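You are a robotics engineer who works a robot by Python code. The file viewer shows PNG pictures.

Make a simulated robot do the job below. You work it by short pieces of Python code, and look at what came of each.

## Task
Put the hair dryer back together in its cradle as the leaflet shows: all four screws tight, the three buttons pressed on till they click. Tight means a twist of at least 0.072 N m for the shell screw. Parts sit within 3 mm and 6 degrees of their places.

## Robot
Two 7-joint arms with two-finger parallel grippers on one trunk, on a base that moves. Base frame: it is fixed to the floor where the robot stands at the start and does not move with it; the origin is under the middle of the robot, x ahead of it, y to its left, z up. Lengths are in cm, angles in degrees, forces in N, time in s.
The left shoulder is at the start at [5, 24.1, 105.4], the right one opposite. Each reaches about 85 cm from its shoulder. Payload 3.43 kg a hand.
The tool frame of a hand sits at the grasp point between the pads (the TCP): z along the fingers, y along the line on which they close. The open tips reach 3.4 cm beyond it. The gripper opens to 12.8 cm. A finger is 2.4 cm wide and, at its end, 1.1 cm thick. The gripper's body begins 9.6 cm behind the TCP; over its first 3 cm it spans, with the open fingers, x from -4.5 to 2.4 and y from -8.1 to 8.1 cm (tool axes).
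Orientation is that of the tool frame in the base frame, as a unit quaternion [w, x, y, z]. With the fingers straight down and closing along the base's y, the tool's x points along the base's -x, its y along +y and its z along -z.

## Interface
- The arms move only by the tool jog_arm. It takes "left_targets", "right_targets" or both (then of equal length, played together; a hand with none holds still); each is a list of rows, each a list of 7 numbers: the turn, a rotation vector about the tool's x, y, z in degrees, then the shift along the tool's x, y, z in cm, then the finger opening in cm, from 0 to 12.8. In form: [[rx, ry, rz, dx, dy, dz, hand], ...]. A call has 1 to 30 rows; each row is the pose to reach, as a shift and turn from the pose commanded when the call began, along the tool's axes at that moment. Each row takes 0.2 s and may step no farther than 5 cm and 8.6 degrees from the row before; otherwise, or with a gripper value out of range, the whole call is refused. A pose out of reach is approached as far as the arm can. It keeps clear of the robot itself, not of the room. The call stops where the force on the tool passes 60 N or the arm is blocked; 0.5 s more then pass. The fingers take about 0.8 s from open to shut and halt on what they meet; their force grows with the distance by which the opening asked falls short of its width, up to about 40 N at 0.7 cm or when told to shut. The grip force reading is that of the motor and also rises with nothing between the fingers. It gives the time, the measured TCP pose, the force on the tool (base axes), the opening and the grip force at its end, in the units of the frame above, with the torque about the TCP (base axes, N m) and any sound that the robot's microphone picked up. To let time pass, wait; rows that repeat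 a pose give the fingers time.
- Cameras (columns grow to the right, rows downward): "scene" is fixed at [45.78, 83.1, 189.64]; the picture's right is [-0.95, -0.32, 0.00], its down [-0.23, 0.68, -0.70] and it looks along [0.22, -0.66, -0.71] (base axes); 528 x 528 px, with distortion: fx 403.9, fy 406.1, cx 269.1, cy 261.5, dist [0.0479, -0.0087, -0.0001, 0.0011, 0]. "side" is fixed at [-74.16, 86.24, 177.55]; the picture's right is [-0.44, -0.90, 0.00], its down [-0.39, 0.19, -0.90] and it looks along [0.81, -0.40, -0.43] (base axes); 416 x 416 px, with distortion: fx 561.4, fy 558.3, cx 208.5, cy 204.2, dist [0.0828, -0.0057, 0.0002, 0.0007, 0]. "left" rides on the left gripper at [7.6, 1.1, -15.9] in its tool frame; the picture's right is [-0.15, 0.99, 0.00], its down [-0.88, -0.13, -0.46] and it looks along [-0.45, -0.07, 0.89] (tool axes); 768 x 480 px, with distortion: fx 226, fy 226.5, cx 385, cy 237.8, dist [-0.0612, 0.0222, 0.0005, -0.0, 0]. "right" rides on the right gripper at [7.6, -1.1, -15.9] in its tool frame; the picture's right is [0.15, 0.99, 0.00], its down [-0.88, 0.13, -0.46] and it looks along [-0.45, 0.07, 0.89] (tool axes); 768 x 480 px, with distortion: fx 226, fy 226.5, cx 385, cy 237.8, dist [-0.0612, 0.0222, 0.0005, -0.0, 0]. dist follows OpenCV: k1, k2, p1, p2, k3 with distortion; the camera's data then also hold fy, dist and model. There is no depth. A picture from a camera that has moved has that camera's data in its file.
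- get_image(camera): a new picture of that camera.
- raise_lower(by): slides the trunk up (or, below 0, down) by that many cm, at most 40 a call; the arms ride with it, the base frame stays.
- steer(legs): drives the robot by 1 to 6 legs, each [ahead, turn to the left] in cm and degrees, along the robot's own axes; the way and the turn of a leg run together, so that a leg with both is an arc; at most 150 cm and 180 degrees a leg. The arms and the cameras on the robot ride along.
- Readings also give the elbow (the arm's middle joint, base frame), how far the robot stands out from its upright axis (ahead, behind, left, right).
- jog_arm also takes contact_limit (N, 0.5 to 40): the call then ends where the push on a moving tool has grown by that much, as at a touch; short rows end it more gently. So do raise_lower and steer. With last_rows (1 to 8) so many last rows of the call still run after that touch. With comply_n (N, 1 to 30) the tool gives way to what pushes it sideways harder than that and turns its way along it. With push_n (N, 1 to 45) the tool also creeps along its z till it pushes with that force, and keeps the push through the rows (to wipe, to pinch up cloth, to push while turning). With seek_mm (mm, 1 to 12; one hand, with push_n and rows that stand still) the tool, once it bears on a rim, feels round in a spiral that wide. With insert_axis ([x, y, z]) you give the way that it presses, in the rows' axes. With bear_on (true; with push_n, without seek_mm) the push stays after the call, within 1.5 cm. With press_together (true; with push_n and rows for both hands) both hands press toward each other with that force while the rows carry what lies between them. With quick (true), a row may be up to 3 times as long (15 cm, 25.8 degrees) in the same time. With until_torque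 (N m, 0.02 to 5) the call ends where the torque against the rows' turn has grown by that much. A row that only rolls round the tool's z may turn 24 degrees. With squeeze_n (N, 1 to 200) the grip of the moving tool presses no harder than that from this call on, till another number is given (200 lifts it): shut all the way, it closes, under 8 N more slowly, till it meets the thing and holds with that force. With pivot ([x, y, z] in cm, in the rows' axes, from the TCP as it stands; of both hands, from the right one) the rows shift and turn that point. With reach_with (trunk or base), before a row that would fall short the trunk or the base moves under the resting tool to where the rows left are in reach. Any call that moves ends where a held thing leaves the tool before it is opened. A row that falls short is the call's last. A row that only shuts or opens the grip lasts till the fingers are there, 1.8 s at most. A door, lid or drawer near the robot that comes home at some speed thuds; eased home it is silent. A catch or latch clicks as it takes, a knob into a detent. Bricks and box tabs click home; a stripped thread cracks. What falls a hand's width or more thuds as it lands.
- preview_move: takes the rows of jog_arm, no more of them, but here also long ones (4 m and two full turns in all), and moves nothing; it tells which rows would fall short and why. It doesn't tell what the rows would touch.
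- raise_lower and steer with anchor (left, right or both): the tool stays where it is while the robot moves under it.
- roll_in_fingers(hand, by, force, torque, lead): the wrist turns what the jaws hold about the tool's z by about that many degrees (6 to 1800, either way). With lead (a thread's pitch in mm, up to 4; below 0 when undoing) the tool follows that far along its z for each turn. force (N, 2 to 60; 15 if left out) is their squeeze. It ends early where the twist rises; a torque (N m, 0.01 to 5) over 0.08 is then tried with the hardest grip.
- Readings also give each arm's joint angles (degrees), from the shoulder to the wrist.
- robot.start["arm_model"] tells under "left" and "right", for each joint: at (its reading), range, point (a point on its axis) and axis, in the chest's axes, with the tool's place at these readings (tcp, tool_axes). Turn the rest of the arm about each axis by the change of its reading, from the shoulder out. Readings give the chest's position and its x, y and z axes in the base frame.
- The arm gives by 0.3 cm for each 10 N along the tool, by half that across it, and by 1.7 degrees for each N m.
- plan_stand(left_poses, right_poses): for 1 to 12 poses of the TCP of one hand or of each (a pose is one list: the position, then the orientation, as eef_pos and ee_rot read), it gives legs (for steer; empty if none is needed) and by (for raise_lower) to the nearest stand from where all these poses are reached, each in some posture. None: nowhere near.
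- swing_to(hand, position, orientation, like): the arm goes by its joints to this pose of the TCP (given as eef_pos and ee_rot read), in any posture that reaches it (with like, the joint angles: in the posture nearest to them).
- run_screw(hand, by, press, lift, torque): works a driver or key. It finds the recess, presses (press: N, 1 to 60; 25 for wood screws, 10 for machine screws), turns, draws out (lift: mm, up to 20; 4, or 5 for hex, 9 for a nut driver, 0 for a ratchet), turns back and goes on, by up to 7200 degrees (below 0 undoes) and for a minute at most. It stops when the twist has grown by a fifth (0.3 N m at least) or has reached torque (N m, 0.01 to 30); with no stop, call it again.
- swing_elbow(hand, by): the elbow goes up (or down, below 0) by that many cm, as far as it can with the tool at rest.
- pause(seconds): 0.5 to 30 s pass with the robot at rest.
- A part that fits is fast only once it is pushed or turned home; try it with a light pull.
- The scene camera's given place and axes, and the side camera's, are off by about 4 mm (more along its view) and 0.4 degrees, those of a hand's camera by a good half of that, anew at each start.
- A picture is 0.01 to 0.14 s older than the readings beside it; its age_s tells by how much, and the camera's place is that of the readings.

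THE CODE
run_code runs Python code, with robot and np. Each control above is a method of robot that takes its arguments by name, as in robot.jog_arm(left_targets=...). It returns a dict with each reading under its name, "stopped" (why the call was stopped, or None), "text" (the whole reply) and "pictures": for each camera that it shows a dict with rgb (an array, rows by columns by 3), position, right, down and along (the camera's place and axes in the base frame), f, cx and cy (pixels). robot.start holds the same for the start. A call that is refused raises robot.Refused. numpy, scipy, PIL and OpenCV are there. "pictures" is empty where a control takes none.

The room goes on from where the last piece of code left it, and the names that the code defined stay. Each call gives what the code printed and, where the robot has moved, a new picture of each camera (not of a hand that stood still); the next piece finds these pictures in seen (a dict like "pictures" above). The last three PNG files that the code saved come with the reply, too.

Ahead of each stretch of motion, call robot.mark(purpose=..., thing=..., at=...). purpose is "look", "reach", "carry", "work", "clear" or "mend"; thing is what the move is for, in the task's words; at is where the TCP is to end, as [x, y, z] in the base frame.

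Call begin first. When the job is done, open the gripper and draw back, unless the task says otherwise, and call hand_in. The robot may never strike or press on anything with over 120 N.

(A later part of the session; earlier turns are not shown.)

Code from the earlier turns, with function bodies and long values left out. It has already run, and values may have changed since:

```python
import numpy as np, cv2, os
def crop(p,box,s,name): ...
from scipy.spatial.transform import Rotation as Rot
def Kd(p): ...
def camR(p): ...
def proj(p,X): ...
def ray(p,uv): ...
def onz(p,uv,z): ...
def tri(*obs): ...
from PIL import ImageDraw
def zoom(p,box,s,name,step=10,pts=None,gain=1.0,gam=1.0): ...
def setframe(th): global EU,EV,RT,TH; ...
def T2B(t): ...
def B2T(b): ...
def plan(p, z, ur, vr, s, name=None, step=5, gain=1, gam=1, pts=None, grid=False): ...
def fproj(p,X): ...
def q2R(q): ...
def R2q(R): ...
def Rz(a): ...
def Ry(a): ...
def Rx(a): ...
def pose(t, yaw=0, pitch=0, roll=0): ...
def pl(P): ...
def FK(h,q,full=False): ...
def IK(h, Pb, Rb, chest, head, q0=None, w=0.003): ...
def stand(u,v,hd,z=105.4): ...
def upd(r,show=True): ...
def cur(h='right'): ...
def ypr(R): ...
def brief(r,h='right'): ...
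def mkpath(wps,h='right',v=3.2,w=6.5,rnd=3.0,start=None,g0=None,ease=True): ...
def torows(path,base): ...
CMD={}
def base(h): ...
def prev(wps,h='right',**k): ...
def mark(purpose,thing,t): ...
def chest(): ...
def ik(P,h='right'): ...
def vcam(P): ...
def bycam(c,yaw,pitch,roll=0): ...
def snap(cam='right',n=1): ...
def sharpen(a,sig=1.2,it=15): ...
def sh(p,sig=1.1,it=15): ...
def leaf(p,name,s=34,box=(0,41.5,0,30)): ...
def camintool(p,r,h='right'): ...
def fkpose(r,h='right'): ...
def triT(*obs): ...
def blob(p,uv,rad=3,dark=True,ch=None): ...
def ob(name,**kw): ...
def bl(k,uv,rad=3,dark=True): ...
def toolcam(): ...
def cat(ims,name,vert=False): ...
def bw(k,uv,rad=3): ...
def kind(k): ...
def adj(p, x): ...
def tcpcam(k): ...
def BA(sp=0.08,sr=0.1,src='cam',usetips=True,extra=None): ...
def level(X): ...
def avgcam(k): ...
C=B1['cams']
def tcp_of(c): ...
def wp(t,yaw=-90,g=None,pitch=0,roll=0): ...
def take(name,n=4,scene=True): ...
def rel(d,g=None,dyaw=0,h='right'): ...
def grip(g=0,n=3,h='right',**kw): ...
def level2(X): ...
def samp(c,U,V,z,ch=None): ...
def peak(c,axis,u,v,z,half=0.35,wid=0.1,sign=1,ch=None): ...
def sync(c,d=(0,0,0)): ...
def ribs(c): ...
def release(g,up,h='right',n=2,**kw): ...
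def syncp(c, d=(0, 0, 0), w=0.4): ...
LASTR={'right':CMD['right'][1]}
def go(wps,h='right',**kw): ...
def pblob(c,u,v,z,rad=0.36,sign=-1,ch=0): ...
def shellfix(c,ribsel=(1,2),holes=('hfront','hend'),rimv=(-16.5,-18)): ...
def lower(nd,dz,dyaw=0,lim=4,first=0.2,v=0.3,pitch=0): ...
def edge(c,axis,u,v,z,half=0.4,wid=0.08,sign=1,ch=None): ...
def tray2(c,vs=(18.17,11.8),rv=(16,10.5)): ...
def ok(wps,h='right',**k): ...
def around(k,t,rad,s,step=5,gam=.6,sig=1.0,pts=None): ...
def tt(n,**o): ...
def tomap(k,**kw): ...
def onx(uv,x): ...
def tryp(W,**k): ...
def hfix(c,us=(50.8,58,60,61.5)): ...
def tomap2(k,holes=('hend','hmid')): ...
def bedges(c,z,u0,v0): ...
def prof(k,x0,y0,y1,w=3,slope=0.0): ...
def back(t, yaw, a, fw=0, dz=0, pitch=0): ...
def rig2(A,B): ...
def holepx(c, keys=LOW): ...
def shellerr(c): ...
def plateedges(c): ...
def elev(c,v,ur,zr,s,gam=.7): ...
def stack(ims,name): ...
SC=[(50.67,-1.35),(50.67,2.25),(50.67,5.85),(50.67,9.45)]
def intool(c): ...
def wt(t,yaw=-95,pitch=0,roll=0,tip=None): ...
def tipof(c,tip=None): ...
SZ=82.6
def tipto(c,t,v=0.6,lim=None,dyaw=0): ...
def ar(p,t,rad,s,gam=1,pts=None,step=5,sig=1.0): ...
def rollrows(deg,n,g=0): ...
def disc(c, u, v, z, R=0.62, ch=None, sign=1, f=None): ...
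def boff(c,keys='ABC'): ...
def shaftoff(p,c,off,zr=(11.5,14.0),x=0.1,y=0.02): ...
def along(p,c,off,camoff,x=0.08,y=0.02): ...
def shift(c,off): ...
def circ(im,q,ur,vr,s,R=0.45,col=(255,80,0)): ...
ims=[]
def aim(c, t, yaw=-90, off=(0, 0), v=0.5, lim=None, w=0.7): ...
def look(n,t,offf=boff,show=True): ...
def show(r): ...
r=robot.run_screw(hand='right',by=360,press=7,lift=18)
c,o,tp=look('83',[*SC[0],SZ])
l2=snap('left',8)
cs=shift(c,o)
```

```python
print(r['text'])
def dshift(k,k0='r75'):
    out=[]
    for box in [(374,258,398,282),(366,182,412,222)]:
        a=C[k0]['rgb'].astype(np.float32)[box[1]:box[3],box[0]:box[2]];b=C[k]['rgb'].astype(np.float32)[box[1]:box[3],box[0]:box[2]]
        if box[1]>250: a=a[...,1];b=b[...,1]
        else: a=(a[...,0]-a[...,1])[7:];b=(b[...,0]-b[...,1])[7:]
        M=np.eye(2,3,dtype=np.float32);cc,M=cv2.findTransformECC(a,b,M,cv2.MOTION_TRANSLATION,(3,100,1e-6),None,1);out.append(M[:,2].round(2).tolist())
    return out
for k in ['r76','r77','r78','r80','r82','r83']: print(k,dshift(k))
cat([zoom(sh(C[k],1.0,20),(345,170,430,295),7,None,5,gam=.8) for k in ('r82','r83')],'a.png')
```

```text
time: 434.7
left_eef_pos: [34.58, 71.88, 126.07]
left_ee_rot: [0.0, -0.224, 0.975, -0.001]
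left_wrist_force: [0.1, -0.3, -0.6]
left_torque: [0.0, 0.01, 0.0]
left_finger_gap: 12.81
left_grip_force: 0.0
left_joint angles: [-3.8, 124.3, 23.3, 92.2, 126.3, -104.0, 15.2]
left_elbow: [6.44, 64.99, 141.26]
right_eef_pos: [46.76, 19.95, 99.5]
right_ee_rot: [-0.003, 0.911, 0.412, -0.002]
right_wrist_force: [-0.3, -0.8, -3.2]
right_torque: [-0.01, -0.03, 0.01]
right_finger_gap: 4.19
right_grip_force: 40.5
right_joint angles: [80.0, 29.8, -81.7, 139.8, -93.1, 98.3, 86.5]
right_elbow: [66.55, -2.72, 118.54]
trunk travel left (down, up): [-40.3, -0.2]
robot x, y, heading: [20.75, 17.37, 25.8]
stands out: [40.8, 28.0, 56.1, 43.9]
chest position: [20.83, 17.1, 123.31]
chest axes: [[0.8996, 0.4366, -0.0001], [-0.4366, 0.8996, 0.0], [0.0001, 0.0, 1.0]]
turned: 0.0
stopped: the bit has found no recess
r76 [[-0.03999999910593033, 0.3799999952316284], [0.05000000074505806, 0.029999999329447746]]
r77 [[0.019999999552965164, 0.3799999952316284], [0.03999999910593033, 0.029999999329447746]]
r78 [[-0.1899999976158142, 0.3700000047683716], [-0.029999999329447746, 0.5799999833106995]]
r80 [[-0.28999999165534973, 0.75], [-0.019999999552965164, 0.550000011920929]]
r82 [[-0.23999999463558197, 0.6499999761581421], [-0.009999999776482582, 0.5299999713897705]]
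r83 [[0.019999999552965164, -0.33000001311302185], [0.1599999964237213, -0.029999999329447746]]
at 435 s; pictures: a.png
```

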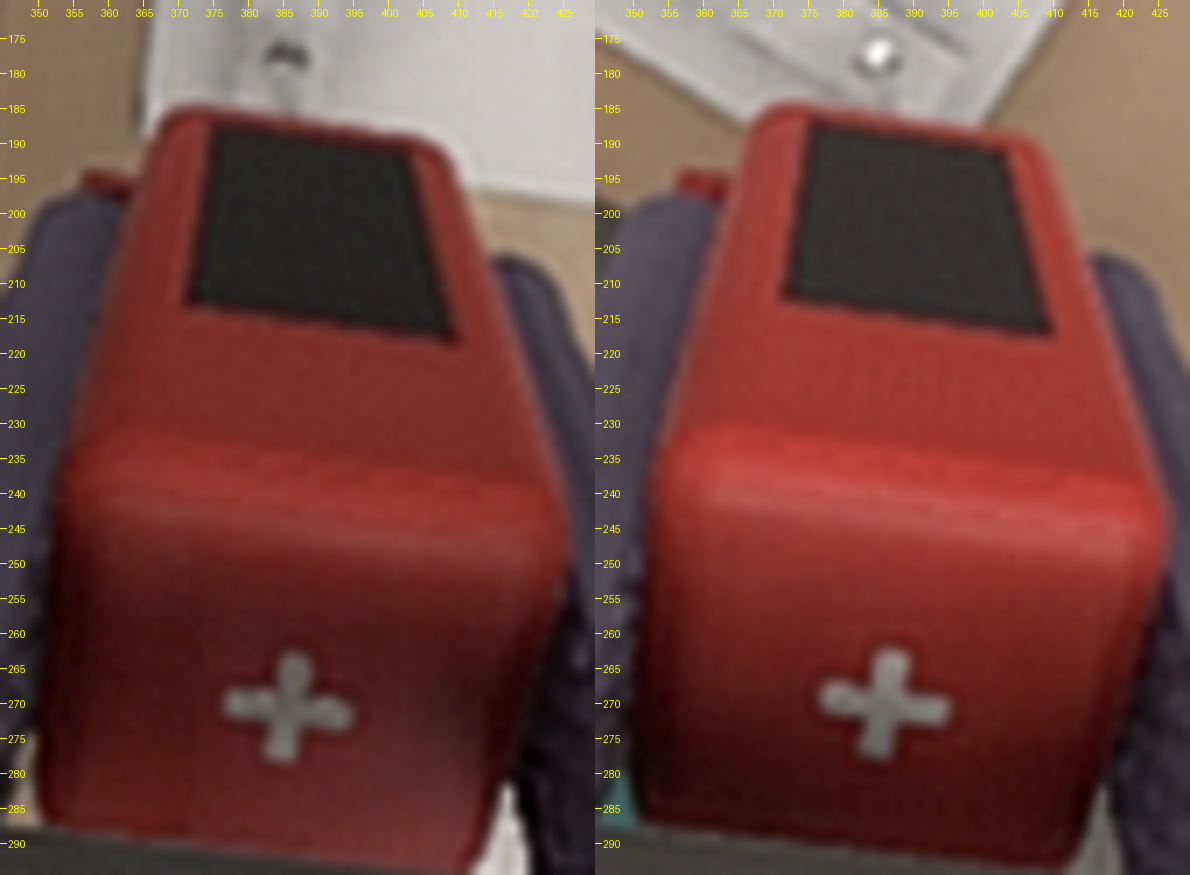

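```python
mark('mend','screw',B2T(cur()[0])-[0.14,0.13,0.3])
r=go([rel([-0.14,-0.13,-0.1])],v=0.1,rnd=0,contact_limit=3)
r=robot.jog_arm(right_targets=[[0,0,0,0,0,0,0]]*8,push_n=6);upd(r);CMD.pop('right',None);show(r)
c,o,tp=look('84',[*SC[0],SZ]);print(B2T(tcp_of(c)[0]).round(2))
l2=snap('left',8);C['l84']=l2;cs=shift(c,o)
cat([ar(cs,tp,14,16,pts=[tp,[*SC[0],SZ]]),ar(C['s84'],tp,14,16),ar(l2,tp,20,11.2)],'a.png')
```

```text
t 435.9 T [50.67 -1.56 99.5 ] ypr [-155.8    0.1   -0.4] F [ 0.1 -0.7 -1. ] M [-0.03  0.    0.  ] gap 4.19 grip 40.0 q [79.9, 30.2, -81.7, 140.2, -93.1, 98.3, 86.5] | stopped: None | right joints allow a turn about the tool's z of: [80.0, -130.0]
t 437.8 T [50.63 -1.58 99.47] ypr [-155.8    0.2   -0.1] F [-0.7 -0.7  2.5] M [-0.11  0.06 -0.01] gap 4.19 grip 39.5 q [79.9, 30.1, -81.8, 140.1, -93.0, 98.4, 86.5] | stopped: None | right joints allow a turn about the tool's z of: [80.0, -130.0]
['time: 437.8', 'right_eef_pos: [46.73, 19.56, 99.47]', 'right_ee_rot: [0.0, 0.911, 0.412, -0.002]', 'right_wrist_force: [-0.4, -0.9, 2.5]', 'right_mean force: [0.02, -0.71, 2.53]', 'right_torque: [-0.13, 0.01, -0.01]', 'right_finger_gap: 4.19', 'right_grip_force: 39.5', 'right_joint angles: [79.9, 30.1, -81.8, 140.1, -93.0, 98.4, 86.5]']
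84 tip [50.66 -1.52 82.77] err [-0.01 -0.17  0.17] off [-0.03  0.01] [-155.8    0.2   -0.2]
[50.62 -1.55 99.52]
at 438 s; pictures: scene, side, a.png
```

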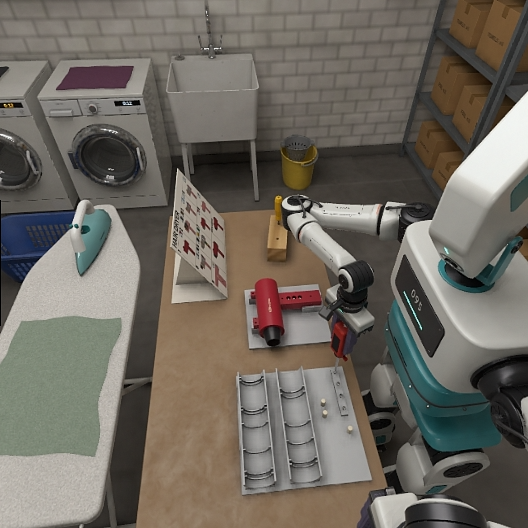

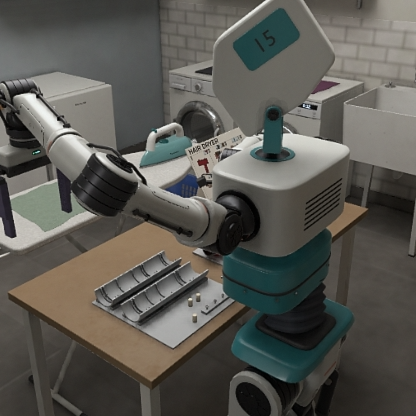

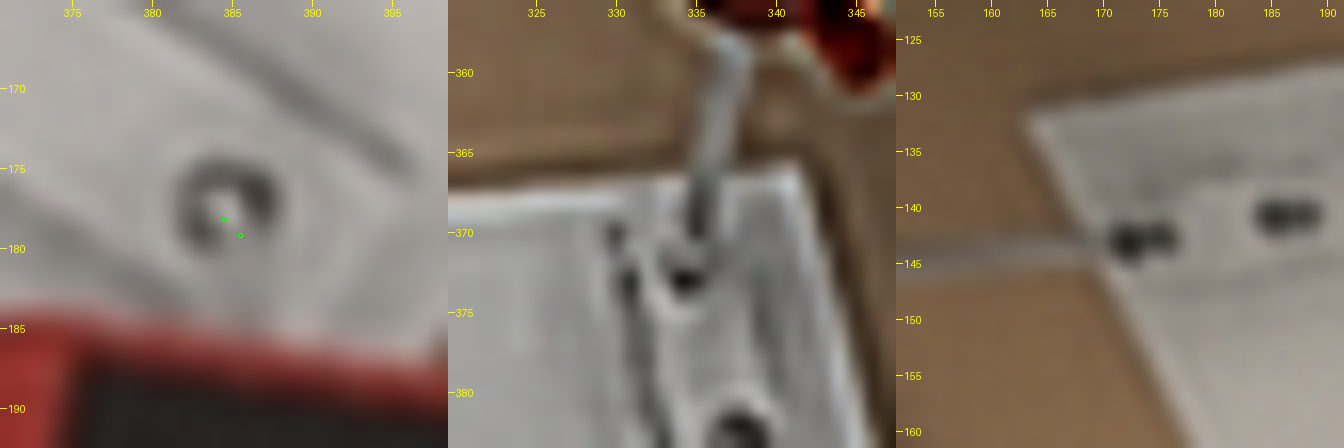

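```python
S1=np.array([50.70,-1.31])
r=go([rel([0,0,0.25]),rel([0.04,0.17,0.4])],v=0.15,rnd=0,ease=False)
c,o,tp=look('85',[*S1,SZ]);print(B2T(tcp_of(c)[0]).round(2))
l2=snap('left',8);C['l85']=l2;cs=shift(c,o)
cat([ar(cs,tp,14,16,pts=[tp,[*S1,SZ]]),ar(C['s85'],tp,14,16),ar(l2,tp,20,11.2)],'a.png')
```

```text
t 438.9 T [50.77 -1.5  99.62] ypr [-155.9    0.    -0.5] F [-0.1 -0.4 -3.6] M [-0.04 -0.01 -0.03] gap 4.19 grip 40.4 q [80.2, 29.9, -81.4, 140.0, -92.7, 98.5, 86.6] | stopped: None | right joints allow a turn about the tool's z of: [80.0, -140.0]
85 tip [50.76 -1.27 82.96] err [0.06 0.04 0.36] off [ 0.03 -0.06] [-155.9    0.    -0.5]
[50.76 -1.47 99.7 ]
at 439 s; pictures: scene, side, a.png
```

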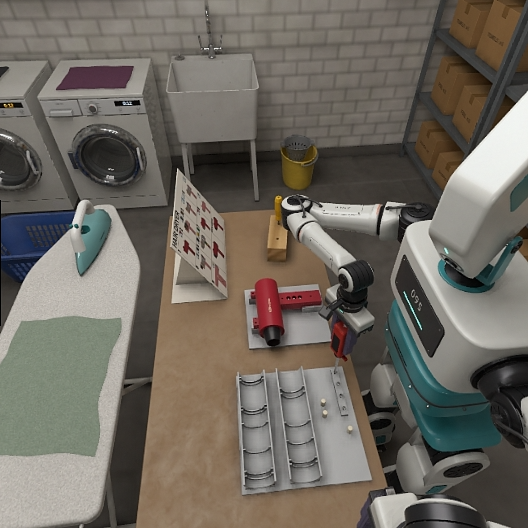

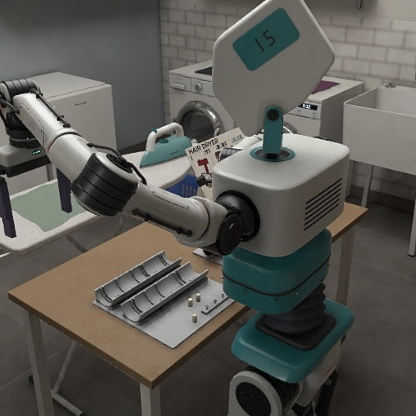

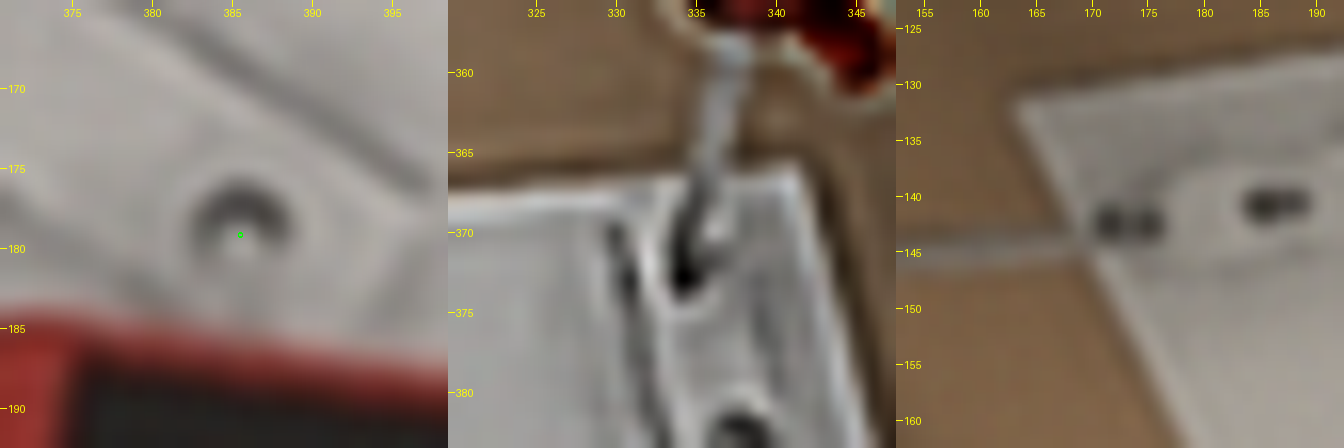

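```python
r=go([rel([0,0,-0.7])],v=0.1,rnd=0,ease=False,contact_limit=2)
r=robot.jog_arm(right_targets=[[0,0,0,0,0,0,0]]*6,push_n=6);upd(r);CMD.pop('right',None);show(r)
c,o,tp=look('86',[*S1,SZ]);print(B2T(tcp_of(c)[0]).round(2))
l2=snap('left',8);C['l86']=l2;cs=shift(c,o)
cat([ar(cs,tp,14,16,pts=[tp,[*S1,SZ]]),ar(C['s86'],tp,14,16),ar(l2,tp,20,11.2)],'a.png')
```

```text
t 441.3 T [50.63 -1.46 99.3 ] ypr [-155.9    0.    -0.5] F [-0.5  0.6 -3.2] M [ 0.03 -0.   -0.03] gap 4.19 grip 40.2 q [79.6, 30.0, -82.1, 140.0, -93.7, 98.2, 86.5] | stopped: stopped in row 8 (right hand): the force on the tool changed by as much as was asked; the commanded pose now lies on the row's line, as far along as the tool got | right joints allow a turn about the tool's z of: [80.0, -140.0] / stopped in row 8 (right hand): the force on the tool changed by as much as was asked; the commanded pose now lies on the row's line, as far along as the tool got
t 442.7 T [50.71 -1.3  99.13] ypr [-155.8   -0.    -0.4] F [0.4 0.7 2.6] M [-0.07  0.04 -0.01] gap 4.19 grip 40.0 q [79.5, 29.9, -82.2, 139.9, -93.9, 98.2, 86.4] | stopped: None | right joints allow a turn about the tool's z of: [80.0, -140.0]
['time: 442.7', 'right_eef_pos: [46.68, 19.85, 99.13]', 'right_ee_rot: [-0.003, 0.911, 0.412, -0.001]', 'right_wrist_force: [0.1, 0.8, 2.6]', 'right_mean force: [-0.06, -0.23, 1.47]', 'right_torque: [-0.08, 0.01, -0.01]', 'right_finger_gap: 4.19', 'right_grip_force: 40.0', 'right_joint angles: [79.5, 29.9, -82.2, 139.9, -93.9, 98.2, 86.4]']
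86 tip [50.74 -1.29 82.43] err [ 0.04  0.02 -0.17] off [0.03 0.04] [-155.9   -0.    -0.3]
[50.72 -1.35 99.18]
at 445 s; pictures: scene, right, side, a.png
```

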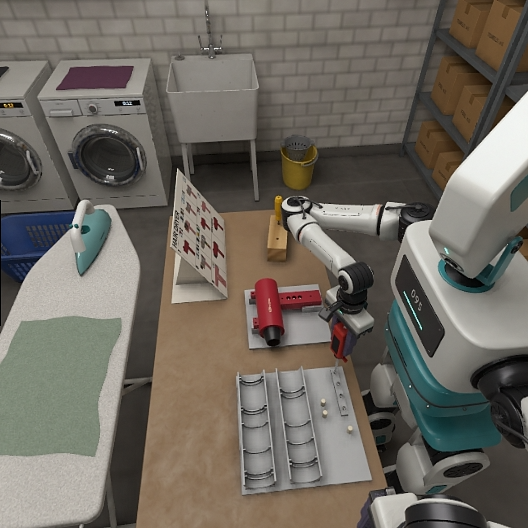

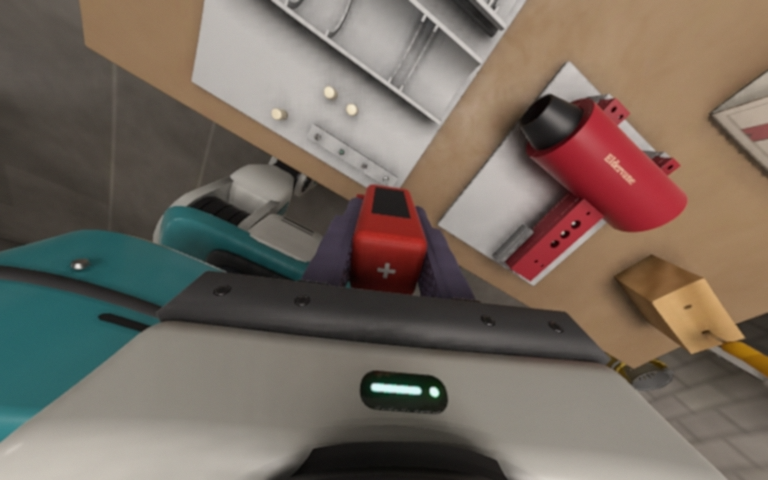

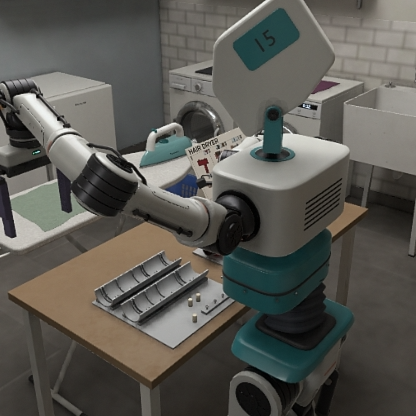

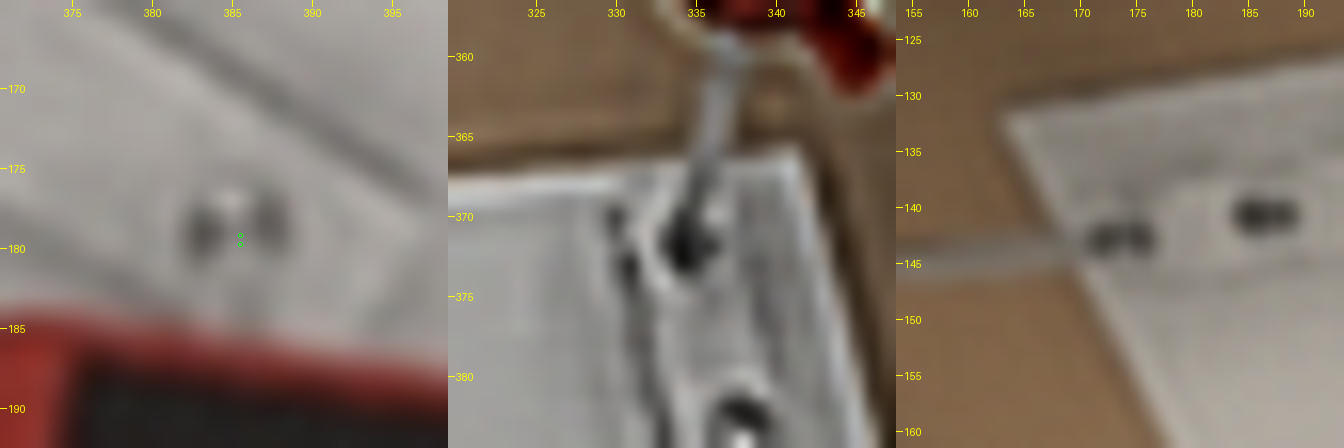

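```python
mark('carry','screw',B2T(cur()[0])+[0,0,2.2])
r=go([rel([0,0,1.0])],v=0.1,rnd=0,ease=False)
c,o,tp=look('87',[*S1,SZ]);print(B2T(tcp_of(c)[0]).round(2))
l2=snap('left',8);C['l87']=l2;cs=shift(c,o)
cat([ar(cs,tp,14,16,pts=[tp,[*S1,SZ]]),ar(C['s87'],tp,14,16),ar(l2,tp,20,11.2)],'a.png')
```

```text
t 447.5 T [50.67 -1.43 99.94] ypr [-155.9   -0.    -0.4] F [ 0.4 -0.4 -3.7] M [0.   0.   0.01] gap 4.19 grip 39.9 q [80.4, 29.8, -81.0, 140.1, -92.2, 98.7, 86.8] | stopped: None | right joints allow a turn about the tool's z of: [80.0, -140.0]
87 tip [50.72 -1.3  83.23] err [0.02 0.01 0.63] off [ 0.01 -0.  ] [-155.9   -0.    -0.4]
[50.69 -1.42 99.98]
at 448 s; pictures: scene, right, side, a.png
```

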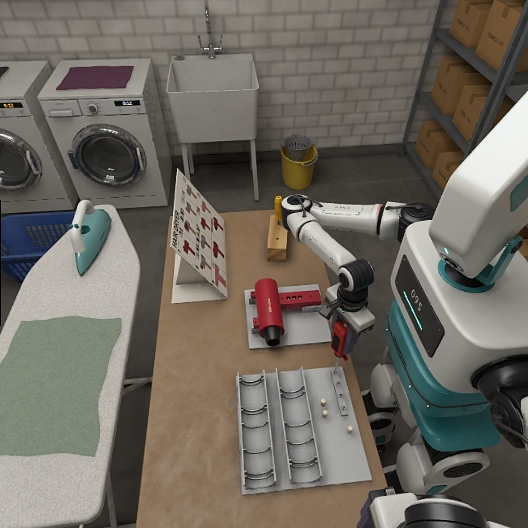

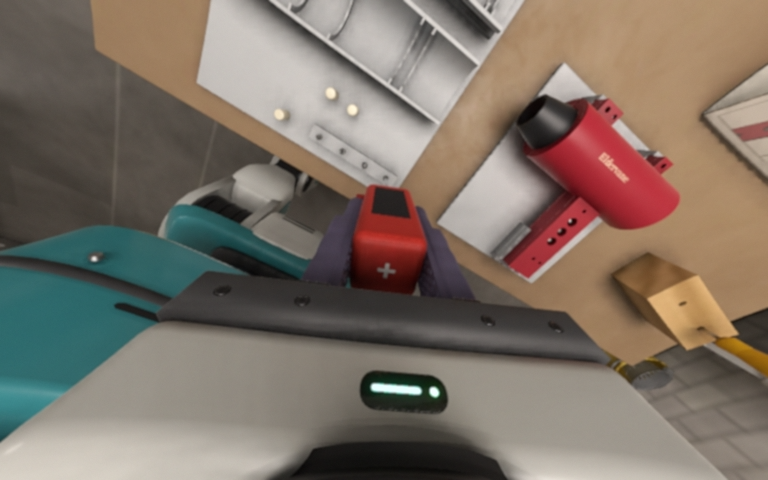

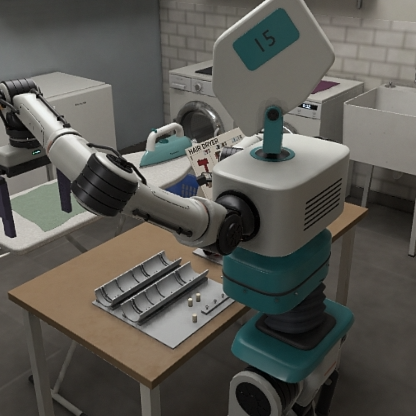

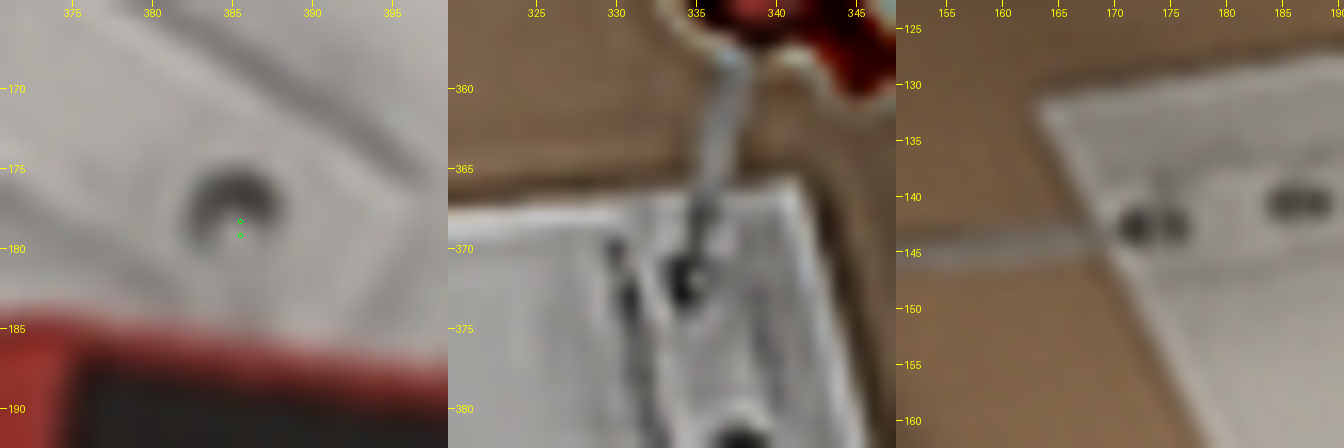

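```python
mark('mend','screw',B2T(cur()[0])-[0,0,0.8])
def peck(F=6,n=6,dz=1.2):
    r=go([rel([0,0,-dz])],v=0.15,rnd=0,ease=False,contact_limit=2,show=False);z1=r['right_eef_pos'][2]
    r=robot.jog_arm(right_targets=[[0,0,0,0,0,0,0]]*n,push_n=F);upd(r,False);CMD.pop('right',None)
    print('touch',z1,'pushed',r['right_eef_pos'][2],'fk',round(fkpose(r)[0][2],2),r['right_wrist_force'],r.get('right_mean force'),[x for x in r['text'].split('\n') if 'sound' in x or 'hear' in x])
    return r
r=aim(C['r87'],[*S1,SZ+0.55],-116,boff(C['r87']))
c,o,tp=look('88',[*S1,SZ])
if np.hypot(*(tp[:2]-S1))<0.11:
    r=peck()
    c,o,tp=look('89',[*S1,SZ]);print(B2T(tcp_of(c)[0]).round(2))
l2=snap('left',8);cs=shift(c,o)
cat([ar(cs,tp,14,16,pts=[tp,[*S1,SZ]]),ar(l2,tp,20,11.2)],'a.png')
```

```text
t 449.7 T [50.8  -1.4  99.95] ypr [-115.8    0.1   -0.2] F [-0.9 -0.1 -3.2] M [-0.    0.04  0.03] gap 4.19 grip 40.0 q [80.6, 29.6, -81.2, 139.7, -92.1, 98.7, 46.6] | stopped: None | right joints allow a turn about the tool's z of: [120.0, -90.0]
88 tip [50.79 -1.29 83.24] err [0.09 0.02 0.64] off [-0.03  0.04] [-115.8    0.    -0.2]
touch 99.3 pushed 99.32 fk 99.3 [-0.9, -0.6, 2.4] [-0.04, -0.19, 1.41] []
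89 tip [50.76 -1.3  82.53] err [ 0.06  0.01 -0.07] off [-0.07 -0.07] [-115.9   -0.    -0.2]
[50.68 -1.47 99.28]
at 454 s; pictures: scene, right, side, a.png
```

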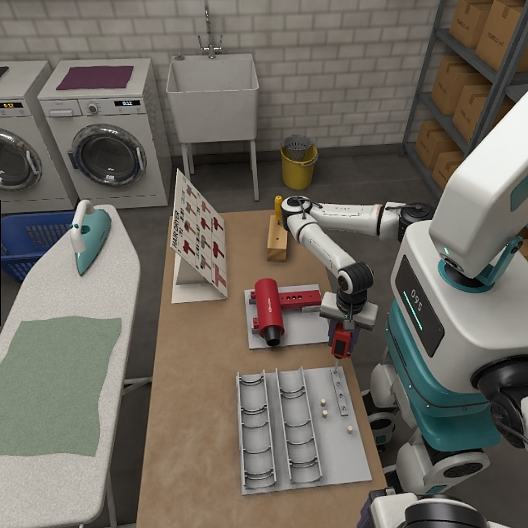

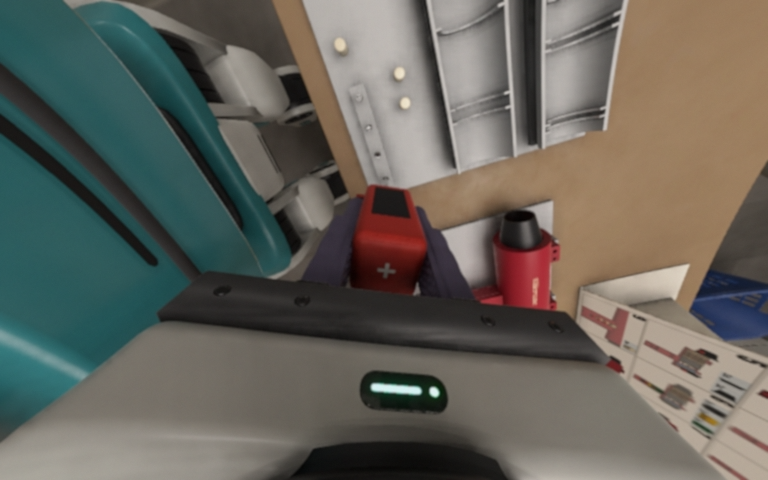

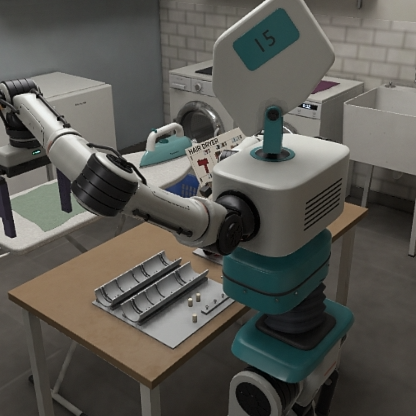

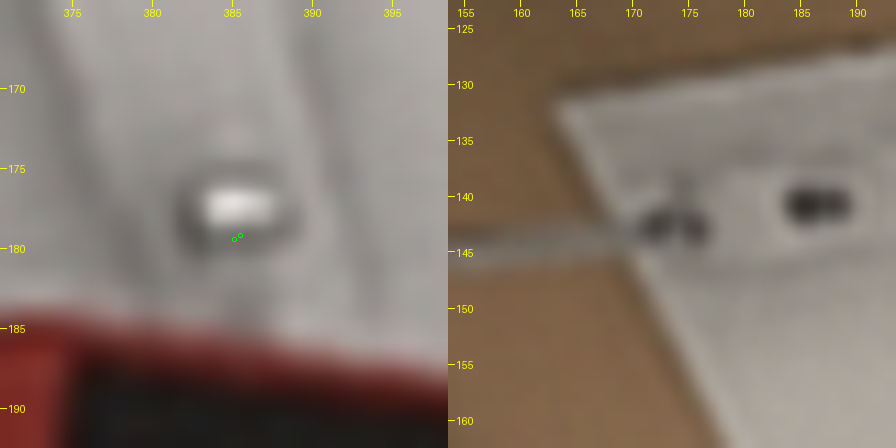

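```python
r=go([rel([0,0,-0.22])],v=0.11,rnd=0,ease=False,hold=2);show(r)
c,o,tp=look('90',[*S1,SZ]);print(B2T(tcp_of(c)[0]).round(2))
l2=snap('left',8);cs=shift(c,o)
cat([ar(cs,tp,14,16,pts=[tp,[*S1,SZ]]),ar(l2,tp,20,11.2)],'a.png')
```

```text
t 455.1 T [50.78 -1.4  99.09] ypr [-116.     0.    -0.3] F [-0.5 -0.8  4.7] M [-0.19  0.11  0.04] gap 4.19 grip 40.3 q [79.6, 29.8, -82.3, 139.7, -93.8, 98.3, 46.3] | stopped: None | right joints allow a turn about the tool's z of: [120.0, -90.0]
['time: 455.1', 'right_eef_pos: [46.79, 19.79, 99.09]', 'right_ee_rot: [-0.002, 0.716, 0.698, -0.002]', 'right_wrist_force: [-0.1, -0.9, 4.7]', 'right_mean force: [-0.27, -0.58, 6.56]', 'right_torque: [-0.22, 0.02, 0.04]', 'right_finger_gap: 4.19', 'right_grip_force: 40.3', 'right_joint angles: [79.6, 29.8, -82.3, 139.7, -93.8, 98.3, 46.3]']
90 tip [50.7  -1.31 82.43] err [ 0.   -0.   -0.17] off [0.01 0.07] [-115.9    0.    -0.3]
[50.75 -1.34 99.18]
at 457 s; pictures: scene, side, a.png
```

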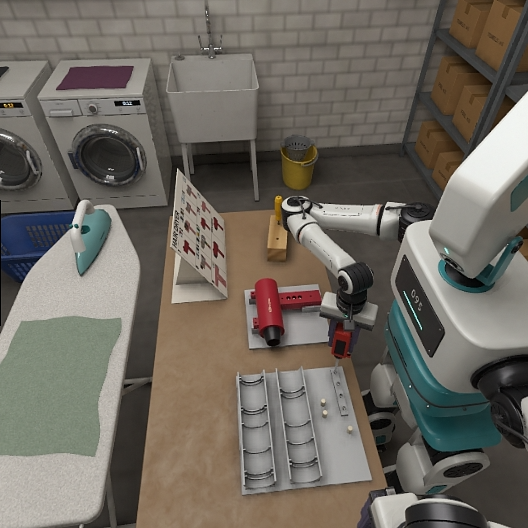

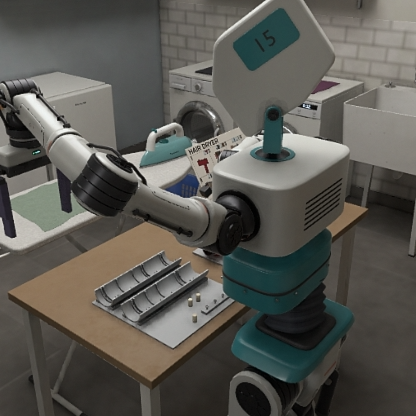

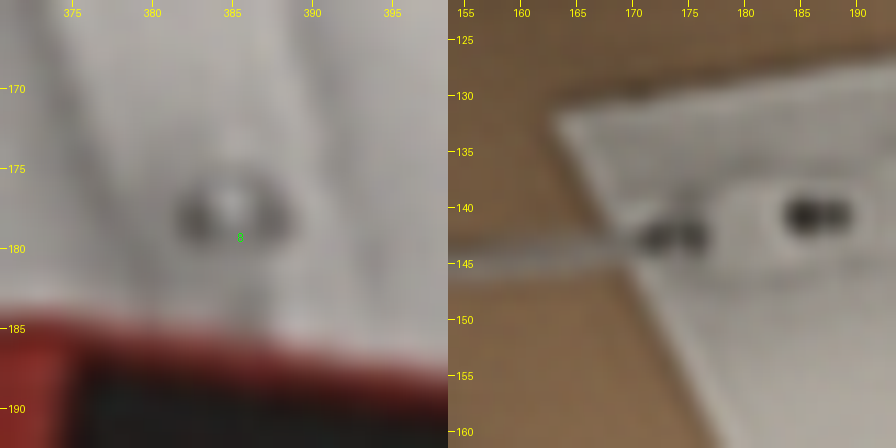

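```python
import time
fr=[robot.get_image(camera='right') for i in range(4)]
print([f.get('time') for f in fr], [k for k in fr[0]])
r=robot.pause(seconds=0.5);upd(r);show(r)
r=go([rel([0,0,1.15])],v=0.12,rnd=0,ease=False);show(r)
c,o,tp=look('91',[*S1,SZ]);print(B2T(tcp_of(c)[0]).round(2))
l2=snap('left',8);cs=shift(c,o)
cat([ar(cs,tp,14,16,pts=[tp,[*S1,SZ]]),ar(C['s91'],tp,14,16),ar(l2,tp,20,11.2)],'a.png')
```

```text
[None, None, None, None] ['stopped', 'text', 'taken', 'pictures']
t 460.5 T [50.78 -1.4  99.08] ypr [-116.     0.    -0.2] F [ 0.4 -1.2  6.2] M [0.01 0.   0.04] gap 4.19 grip 40.0 q [79.6, 29.8, -82.3, 139.7, -93.8, 98.3, 46.3] | stopped: None | 
['time: 460.5', 'right_eef_pos: [46.79, 19.78, 99.08]', 'right_ee_rot: [-0.001, 0.716, 0.698, -0.001]', 'right_wrist_force: [0.9, -0.9, 6.2]', 'right_mean force: [-0.18, -0.82, 6.78]', 'right_torque: [0.01, 0.01, 0.04]', 'right_finger_gap: 4.19', 'right_grip_force: 40.0', 'right_joint angles: [79.6, 29.8, -82.3, 139.7, -93.8, 98.3, 46.3]']
t 462.9 T [50.87 -1.47 99.89] ypr [-116.    -0.2   -0.2] F [-0.3  0.1 -3.1] M [0.04 0.01 0.  ] gap 4.19 grip 39.6 q [80.5, 29.6, -81.1, 139.7, -92.1, 98.8, 46.6] | stopped: None | right joints allow a turn about the tool's z of: [120.0, -90.0]
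['time: 462.9', 'right_eef_pos: [46.9, 19.76, 99.89]', 'right_ee_rot: [-0.002, 0.716, 0.698, 0.0]', 'right_wrist_force: [-0.3, 0.0, -3.1]', 'right_torque: [0.03, 0.02, 0.0]', 'right_finger_gap: 4.19', 'right_grip_force: 39.6', 'right_joint angles: [80.5, 29.6, -81.1, 139.7, -92.1, 98.8, 46.6]']
91 tip [50.78 -1.27 83.16] err [0.08 0.04 0.56] off [0.02 0.01] [-116.    -0.1   -0.2]
[50.78 -1.38 99.91]
at 463 s; pictures: scene, right, side, a.png
```

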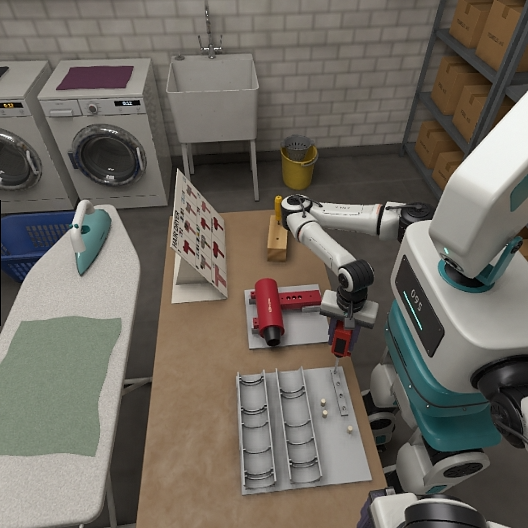

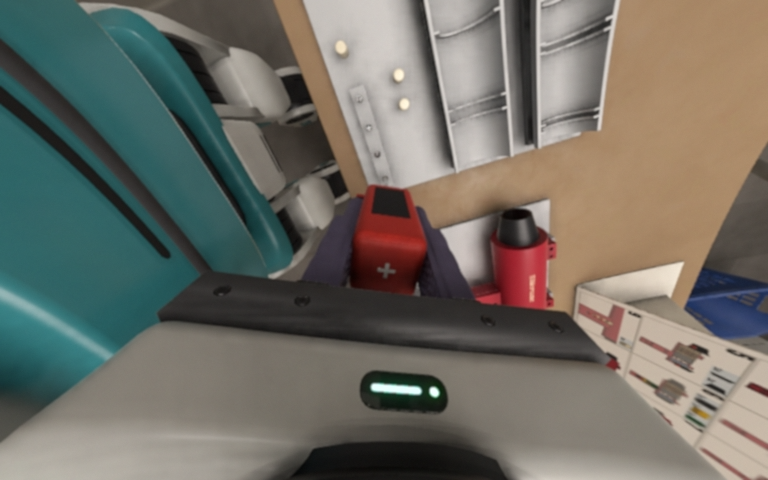

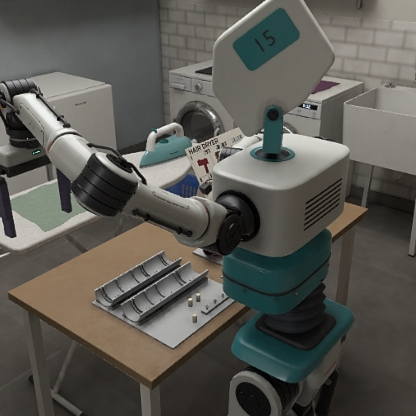

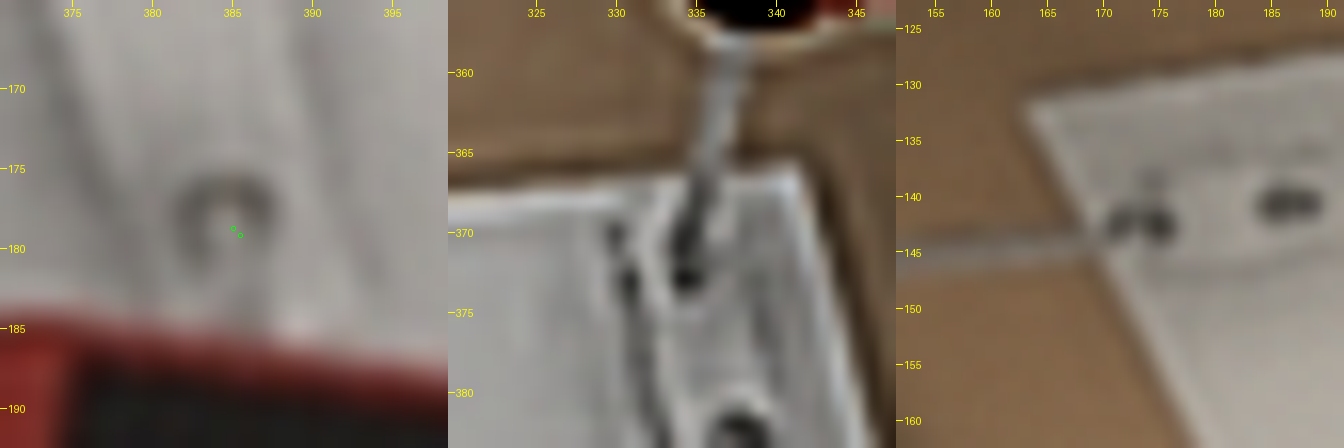

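```python
print([f['taken'] for f in fr], fr[0]['text'])
cat([zoom(f['pictures']['right']['rgb'],(374,168,396,192),14,None,5) for f in fr],'a.png')
cat([zoom(sh(C[k],1.0,20),(600,240,768,400),4,None,20,gam=.8) for k in ('r83','r86')],'b.png')
cat([zoom(sh(C['l84'],1.0,20),(0,100,180,200),7,None,20,gam=.7)],'c.png')
```

```text
['', '', '', ''] taken
at 463 s; pictures: a.png, b.png, c.png
```

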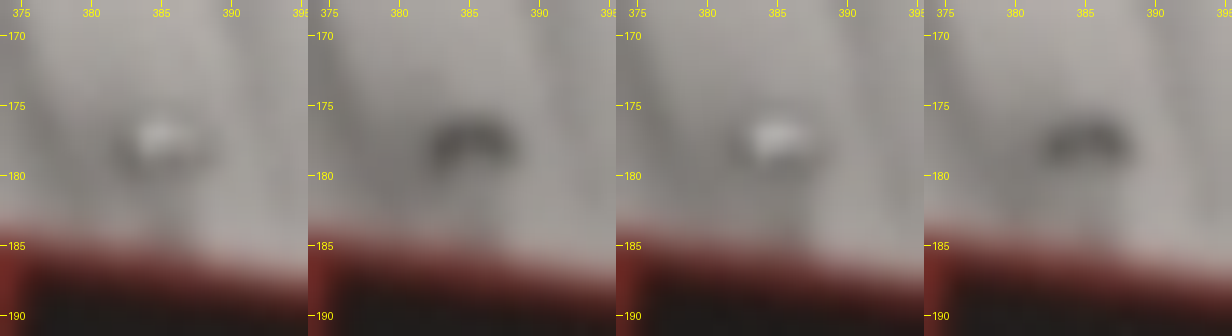

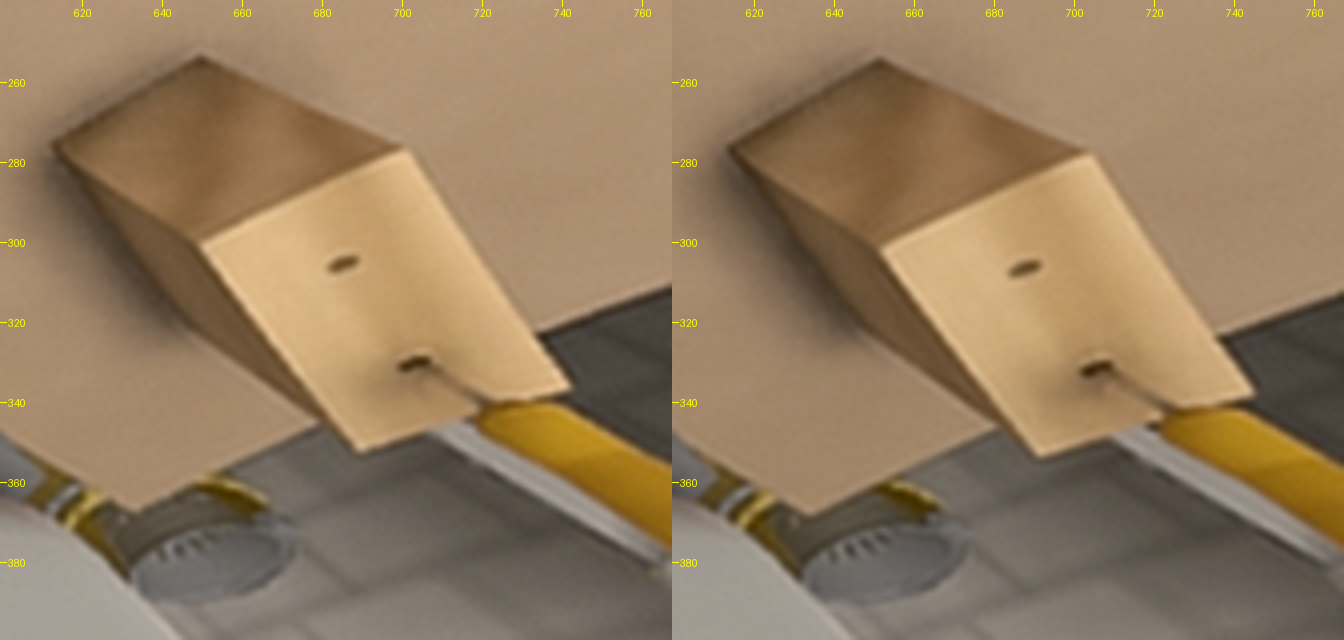

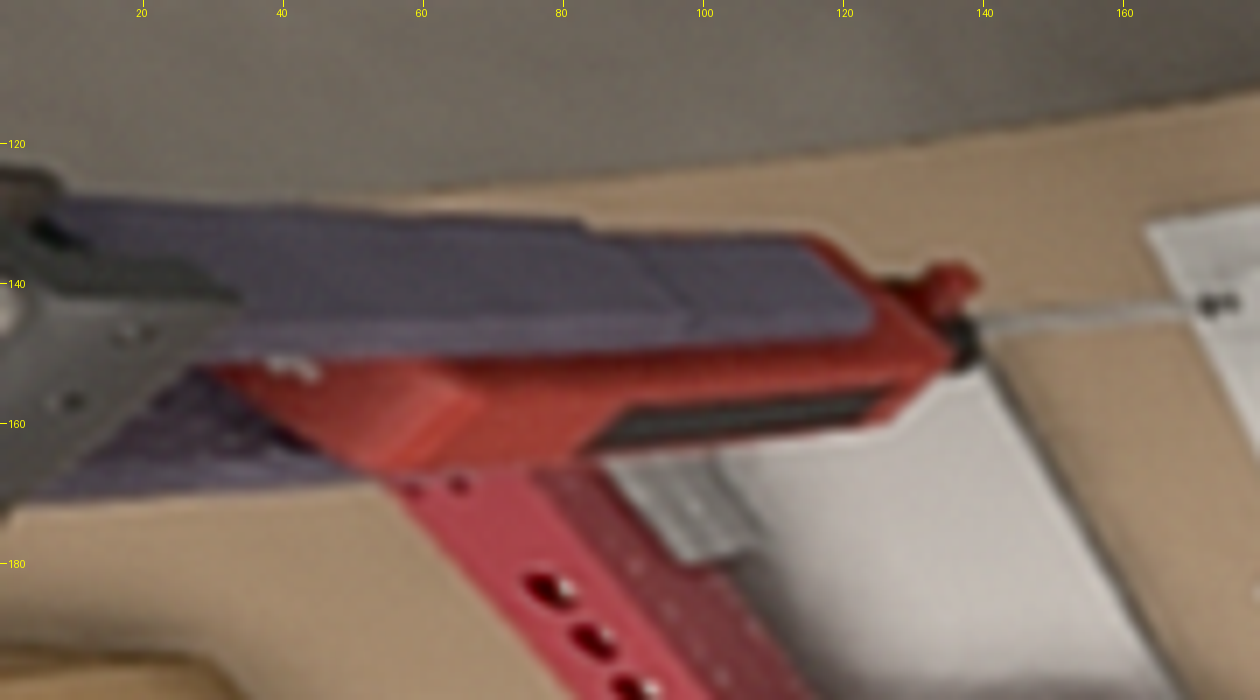

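```python
HB=np.array([61.33,-54.88])
mark('mend','electric driver',[61.35,-54.86,105])
W=[wt([51.0,-2.0,86.0],-112),wt([57.5,-20,89],-104),wt([60,-42,90],-101),wt([*HB,89.6],-100.1),wt([*HB,88.2],-100.1)]
ok(W)
r=go(W,v=3.0,rnd=2.0)
c=take('92');t=tipof(c);print(t.round(2),ypr(tcp_of(c)[1]))
print(pblob(c,*HB,86.96,rad=0.5),pblob(C['r75'],*HB,86.96,rad=0.5))
cat([ar(c,t,16,16,pts=[t,[*HB,86.96]]),ar(C['s92'],t,16,16,pts=[t,[*HB,86.96]])],'a.png')
```

```text
t 467.8 T [ 61.26 -54.73 104.69] ypr [-100.     0.3    0. ] F [-0.1 -0.3 -2.4] M [-0.    0.01 -0.04] gap 4.19 grip 40.3 q [75.1, 94.0, -67.1, 83.6, -90.0, 98.0, -88.9] | stopped: None | right joints allow a turn about the tool's z of: [260.0, -80.0]
[ 61.28 -54.61  87.94] [-99.952   0.18    0.082]
[ 61.429 -54.87   58.035] [ 61.364 -54.87   85.678]
at 468 s; pictures: scene, right, side, a.png
```

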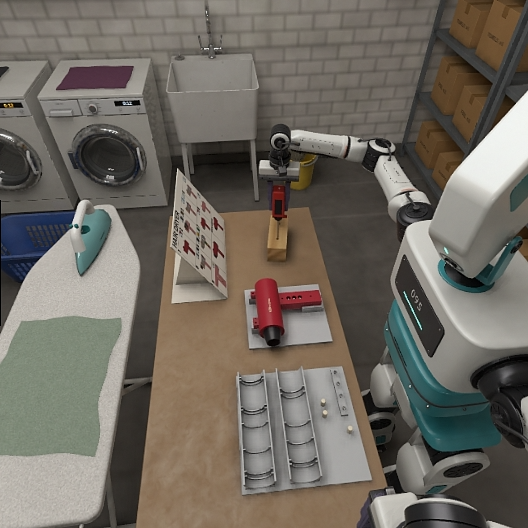

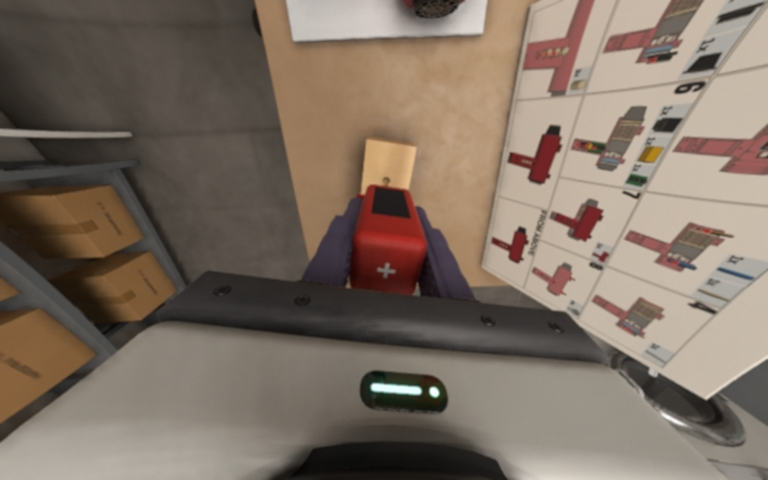

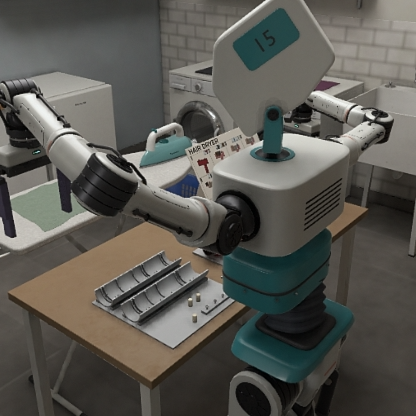

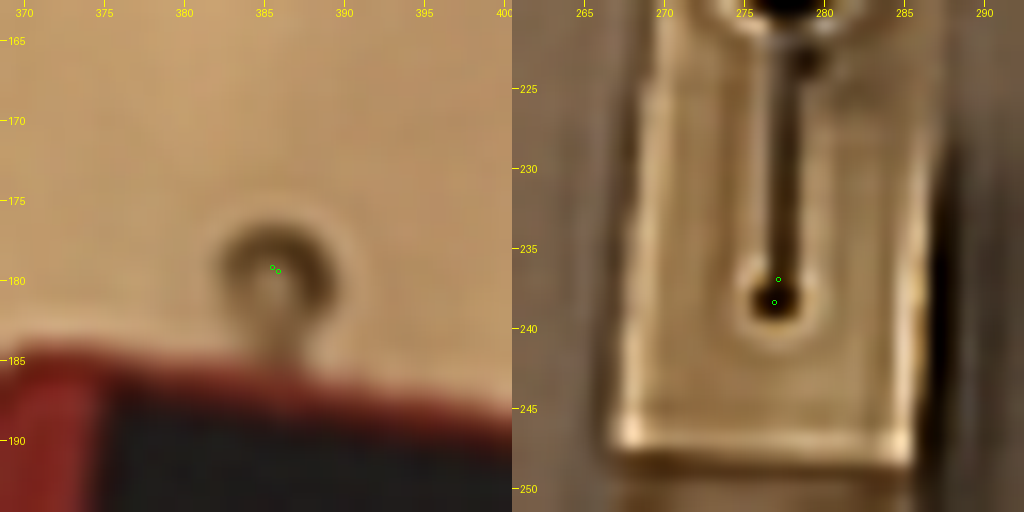

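```python
pts=[[*s,z] for s in SC for z in (82.6,81.55)]
cat([zoom(sh(C[k],1.0,20),(325,355,352,415),12,None,5) for k in ('s75','s92')],'a.png')
hm=B2T(onz(C['r92'],np.array([385.8,180.0]),86.96));print(hm)
d=hm-t
r=go([rel([d[0],d[1],-0.4]),rel([d[0],d[1],-1.6]),rel([d[0],d[1],-7.5])],v=0.45,rnd=0,ease=False,contact_limit=3.5)
c=take('93');print(tipof(c).round(2),B2T(tcp_of(c)[0]).round(2))
```

```text
[ 61.314 -54.955  86.96 ]
t 471.9 T [ 61.33 -54.97  97.58] ypr [-100.    -0.    -0.2] F [-0.5  0.2 -3.5] M [ 0.02 -0.04 -0.01] gap 4.19 grip 39.6 q [68.0, 94.1, -73.7, 82.8, -87.8, 84.7, -89.8] | stopped: stopped in row 17 (right hand): the force on the tool changed by as much as was asked; the commanded pose now lies on the row's line, as far along as the tool got | right joints allow a turn about the tool's z of: [260.0, -80.0] / stopped in row 17 (right hand): the force on the tool changed by as much as was asked; the commanded pose now lies on the row's line, as far along as the tool got
[ 61.29 -54.93  80.83] [ 61.3  -55.01  97.58]
at 472 s; pictures: scene, right, side, a.png
```

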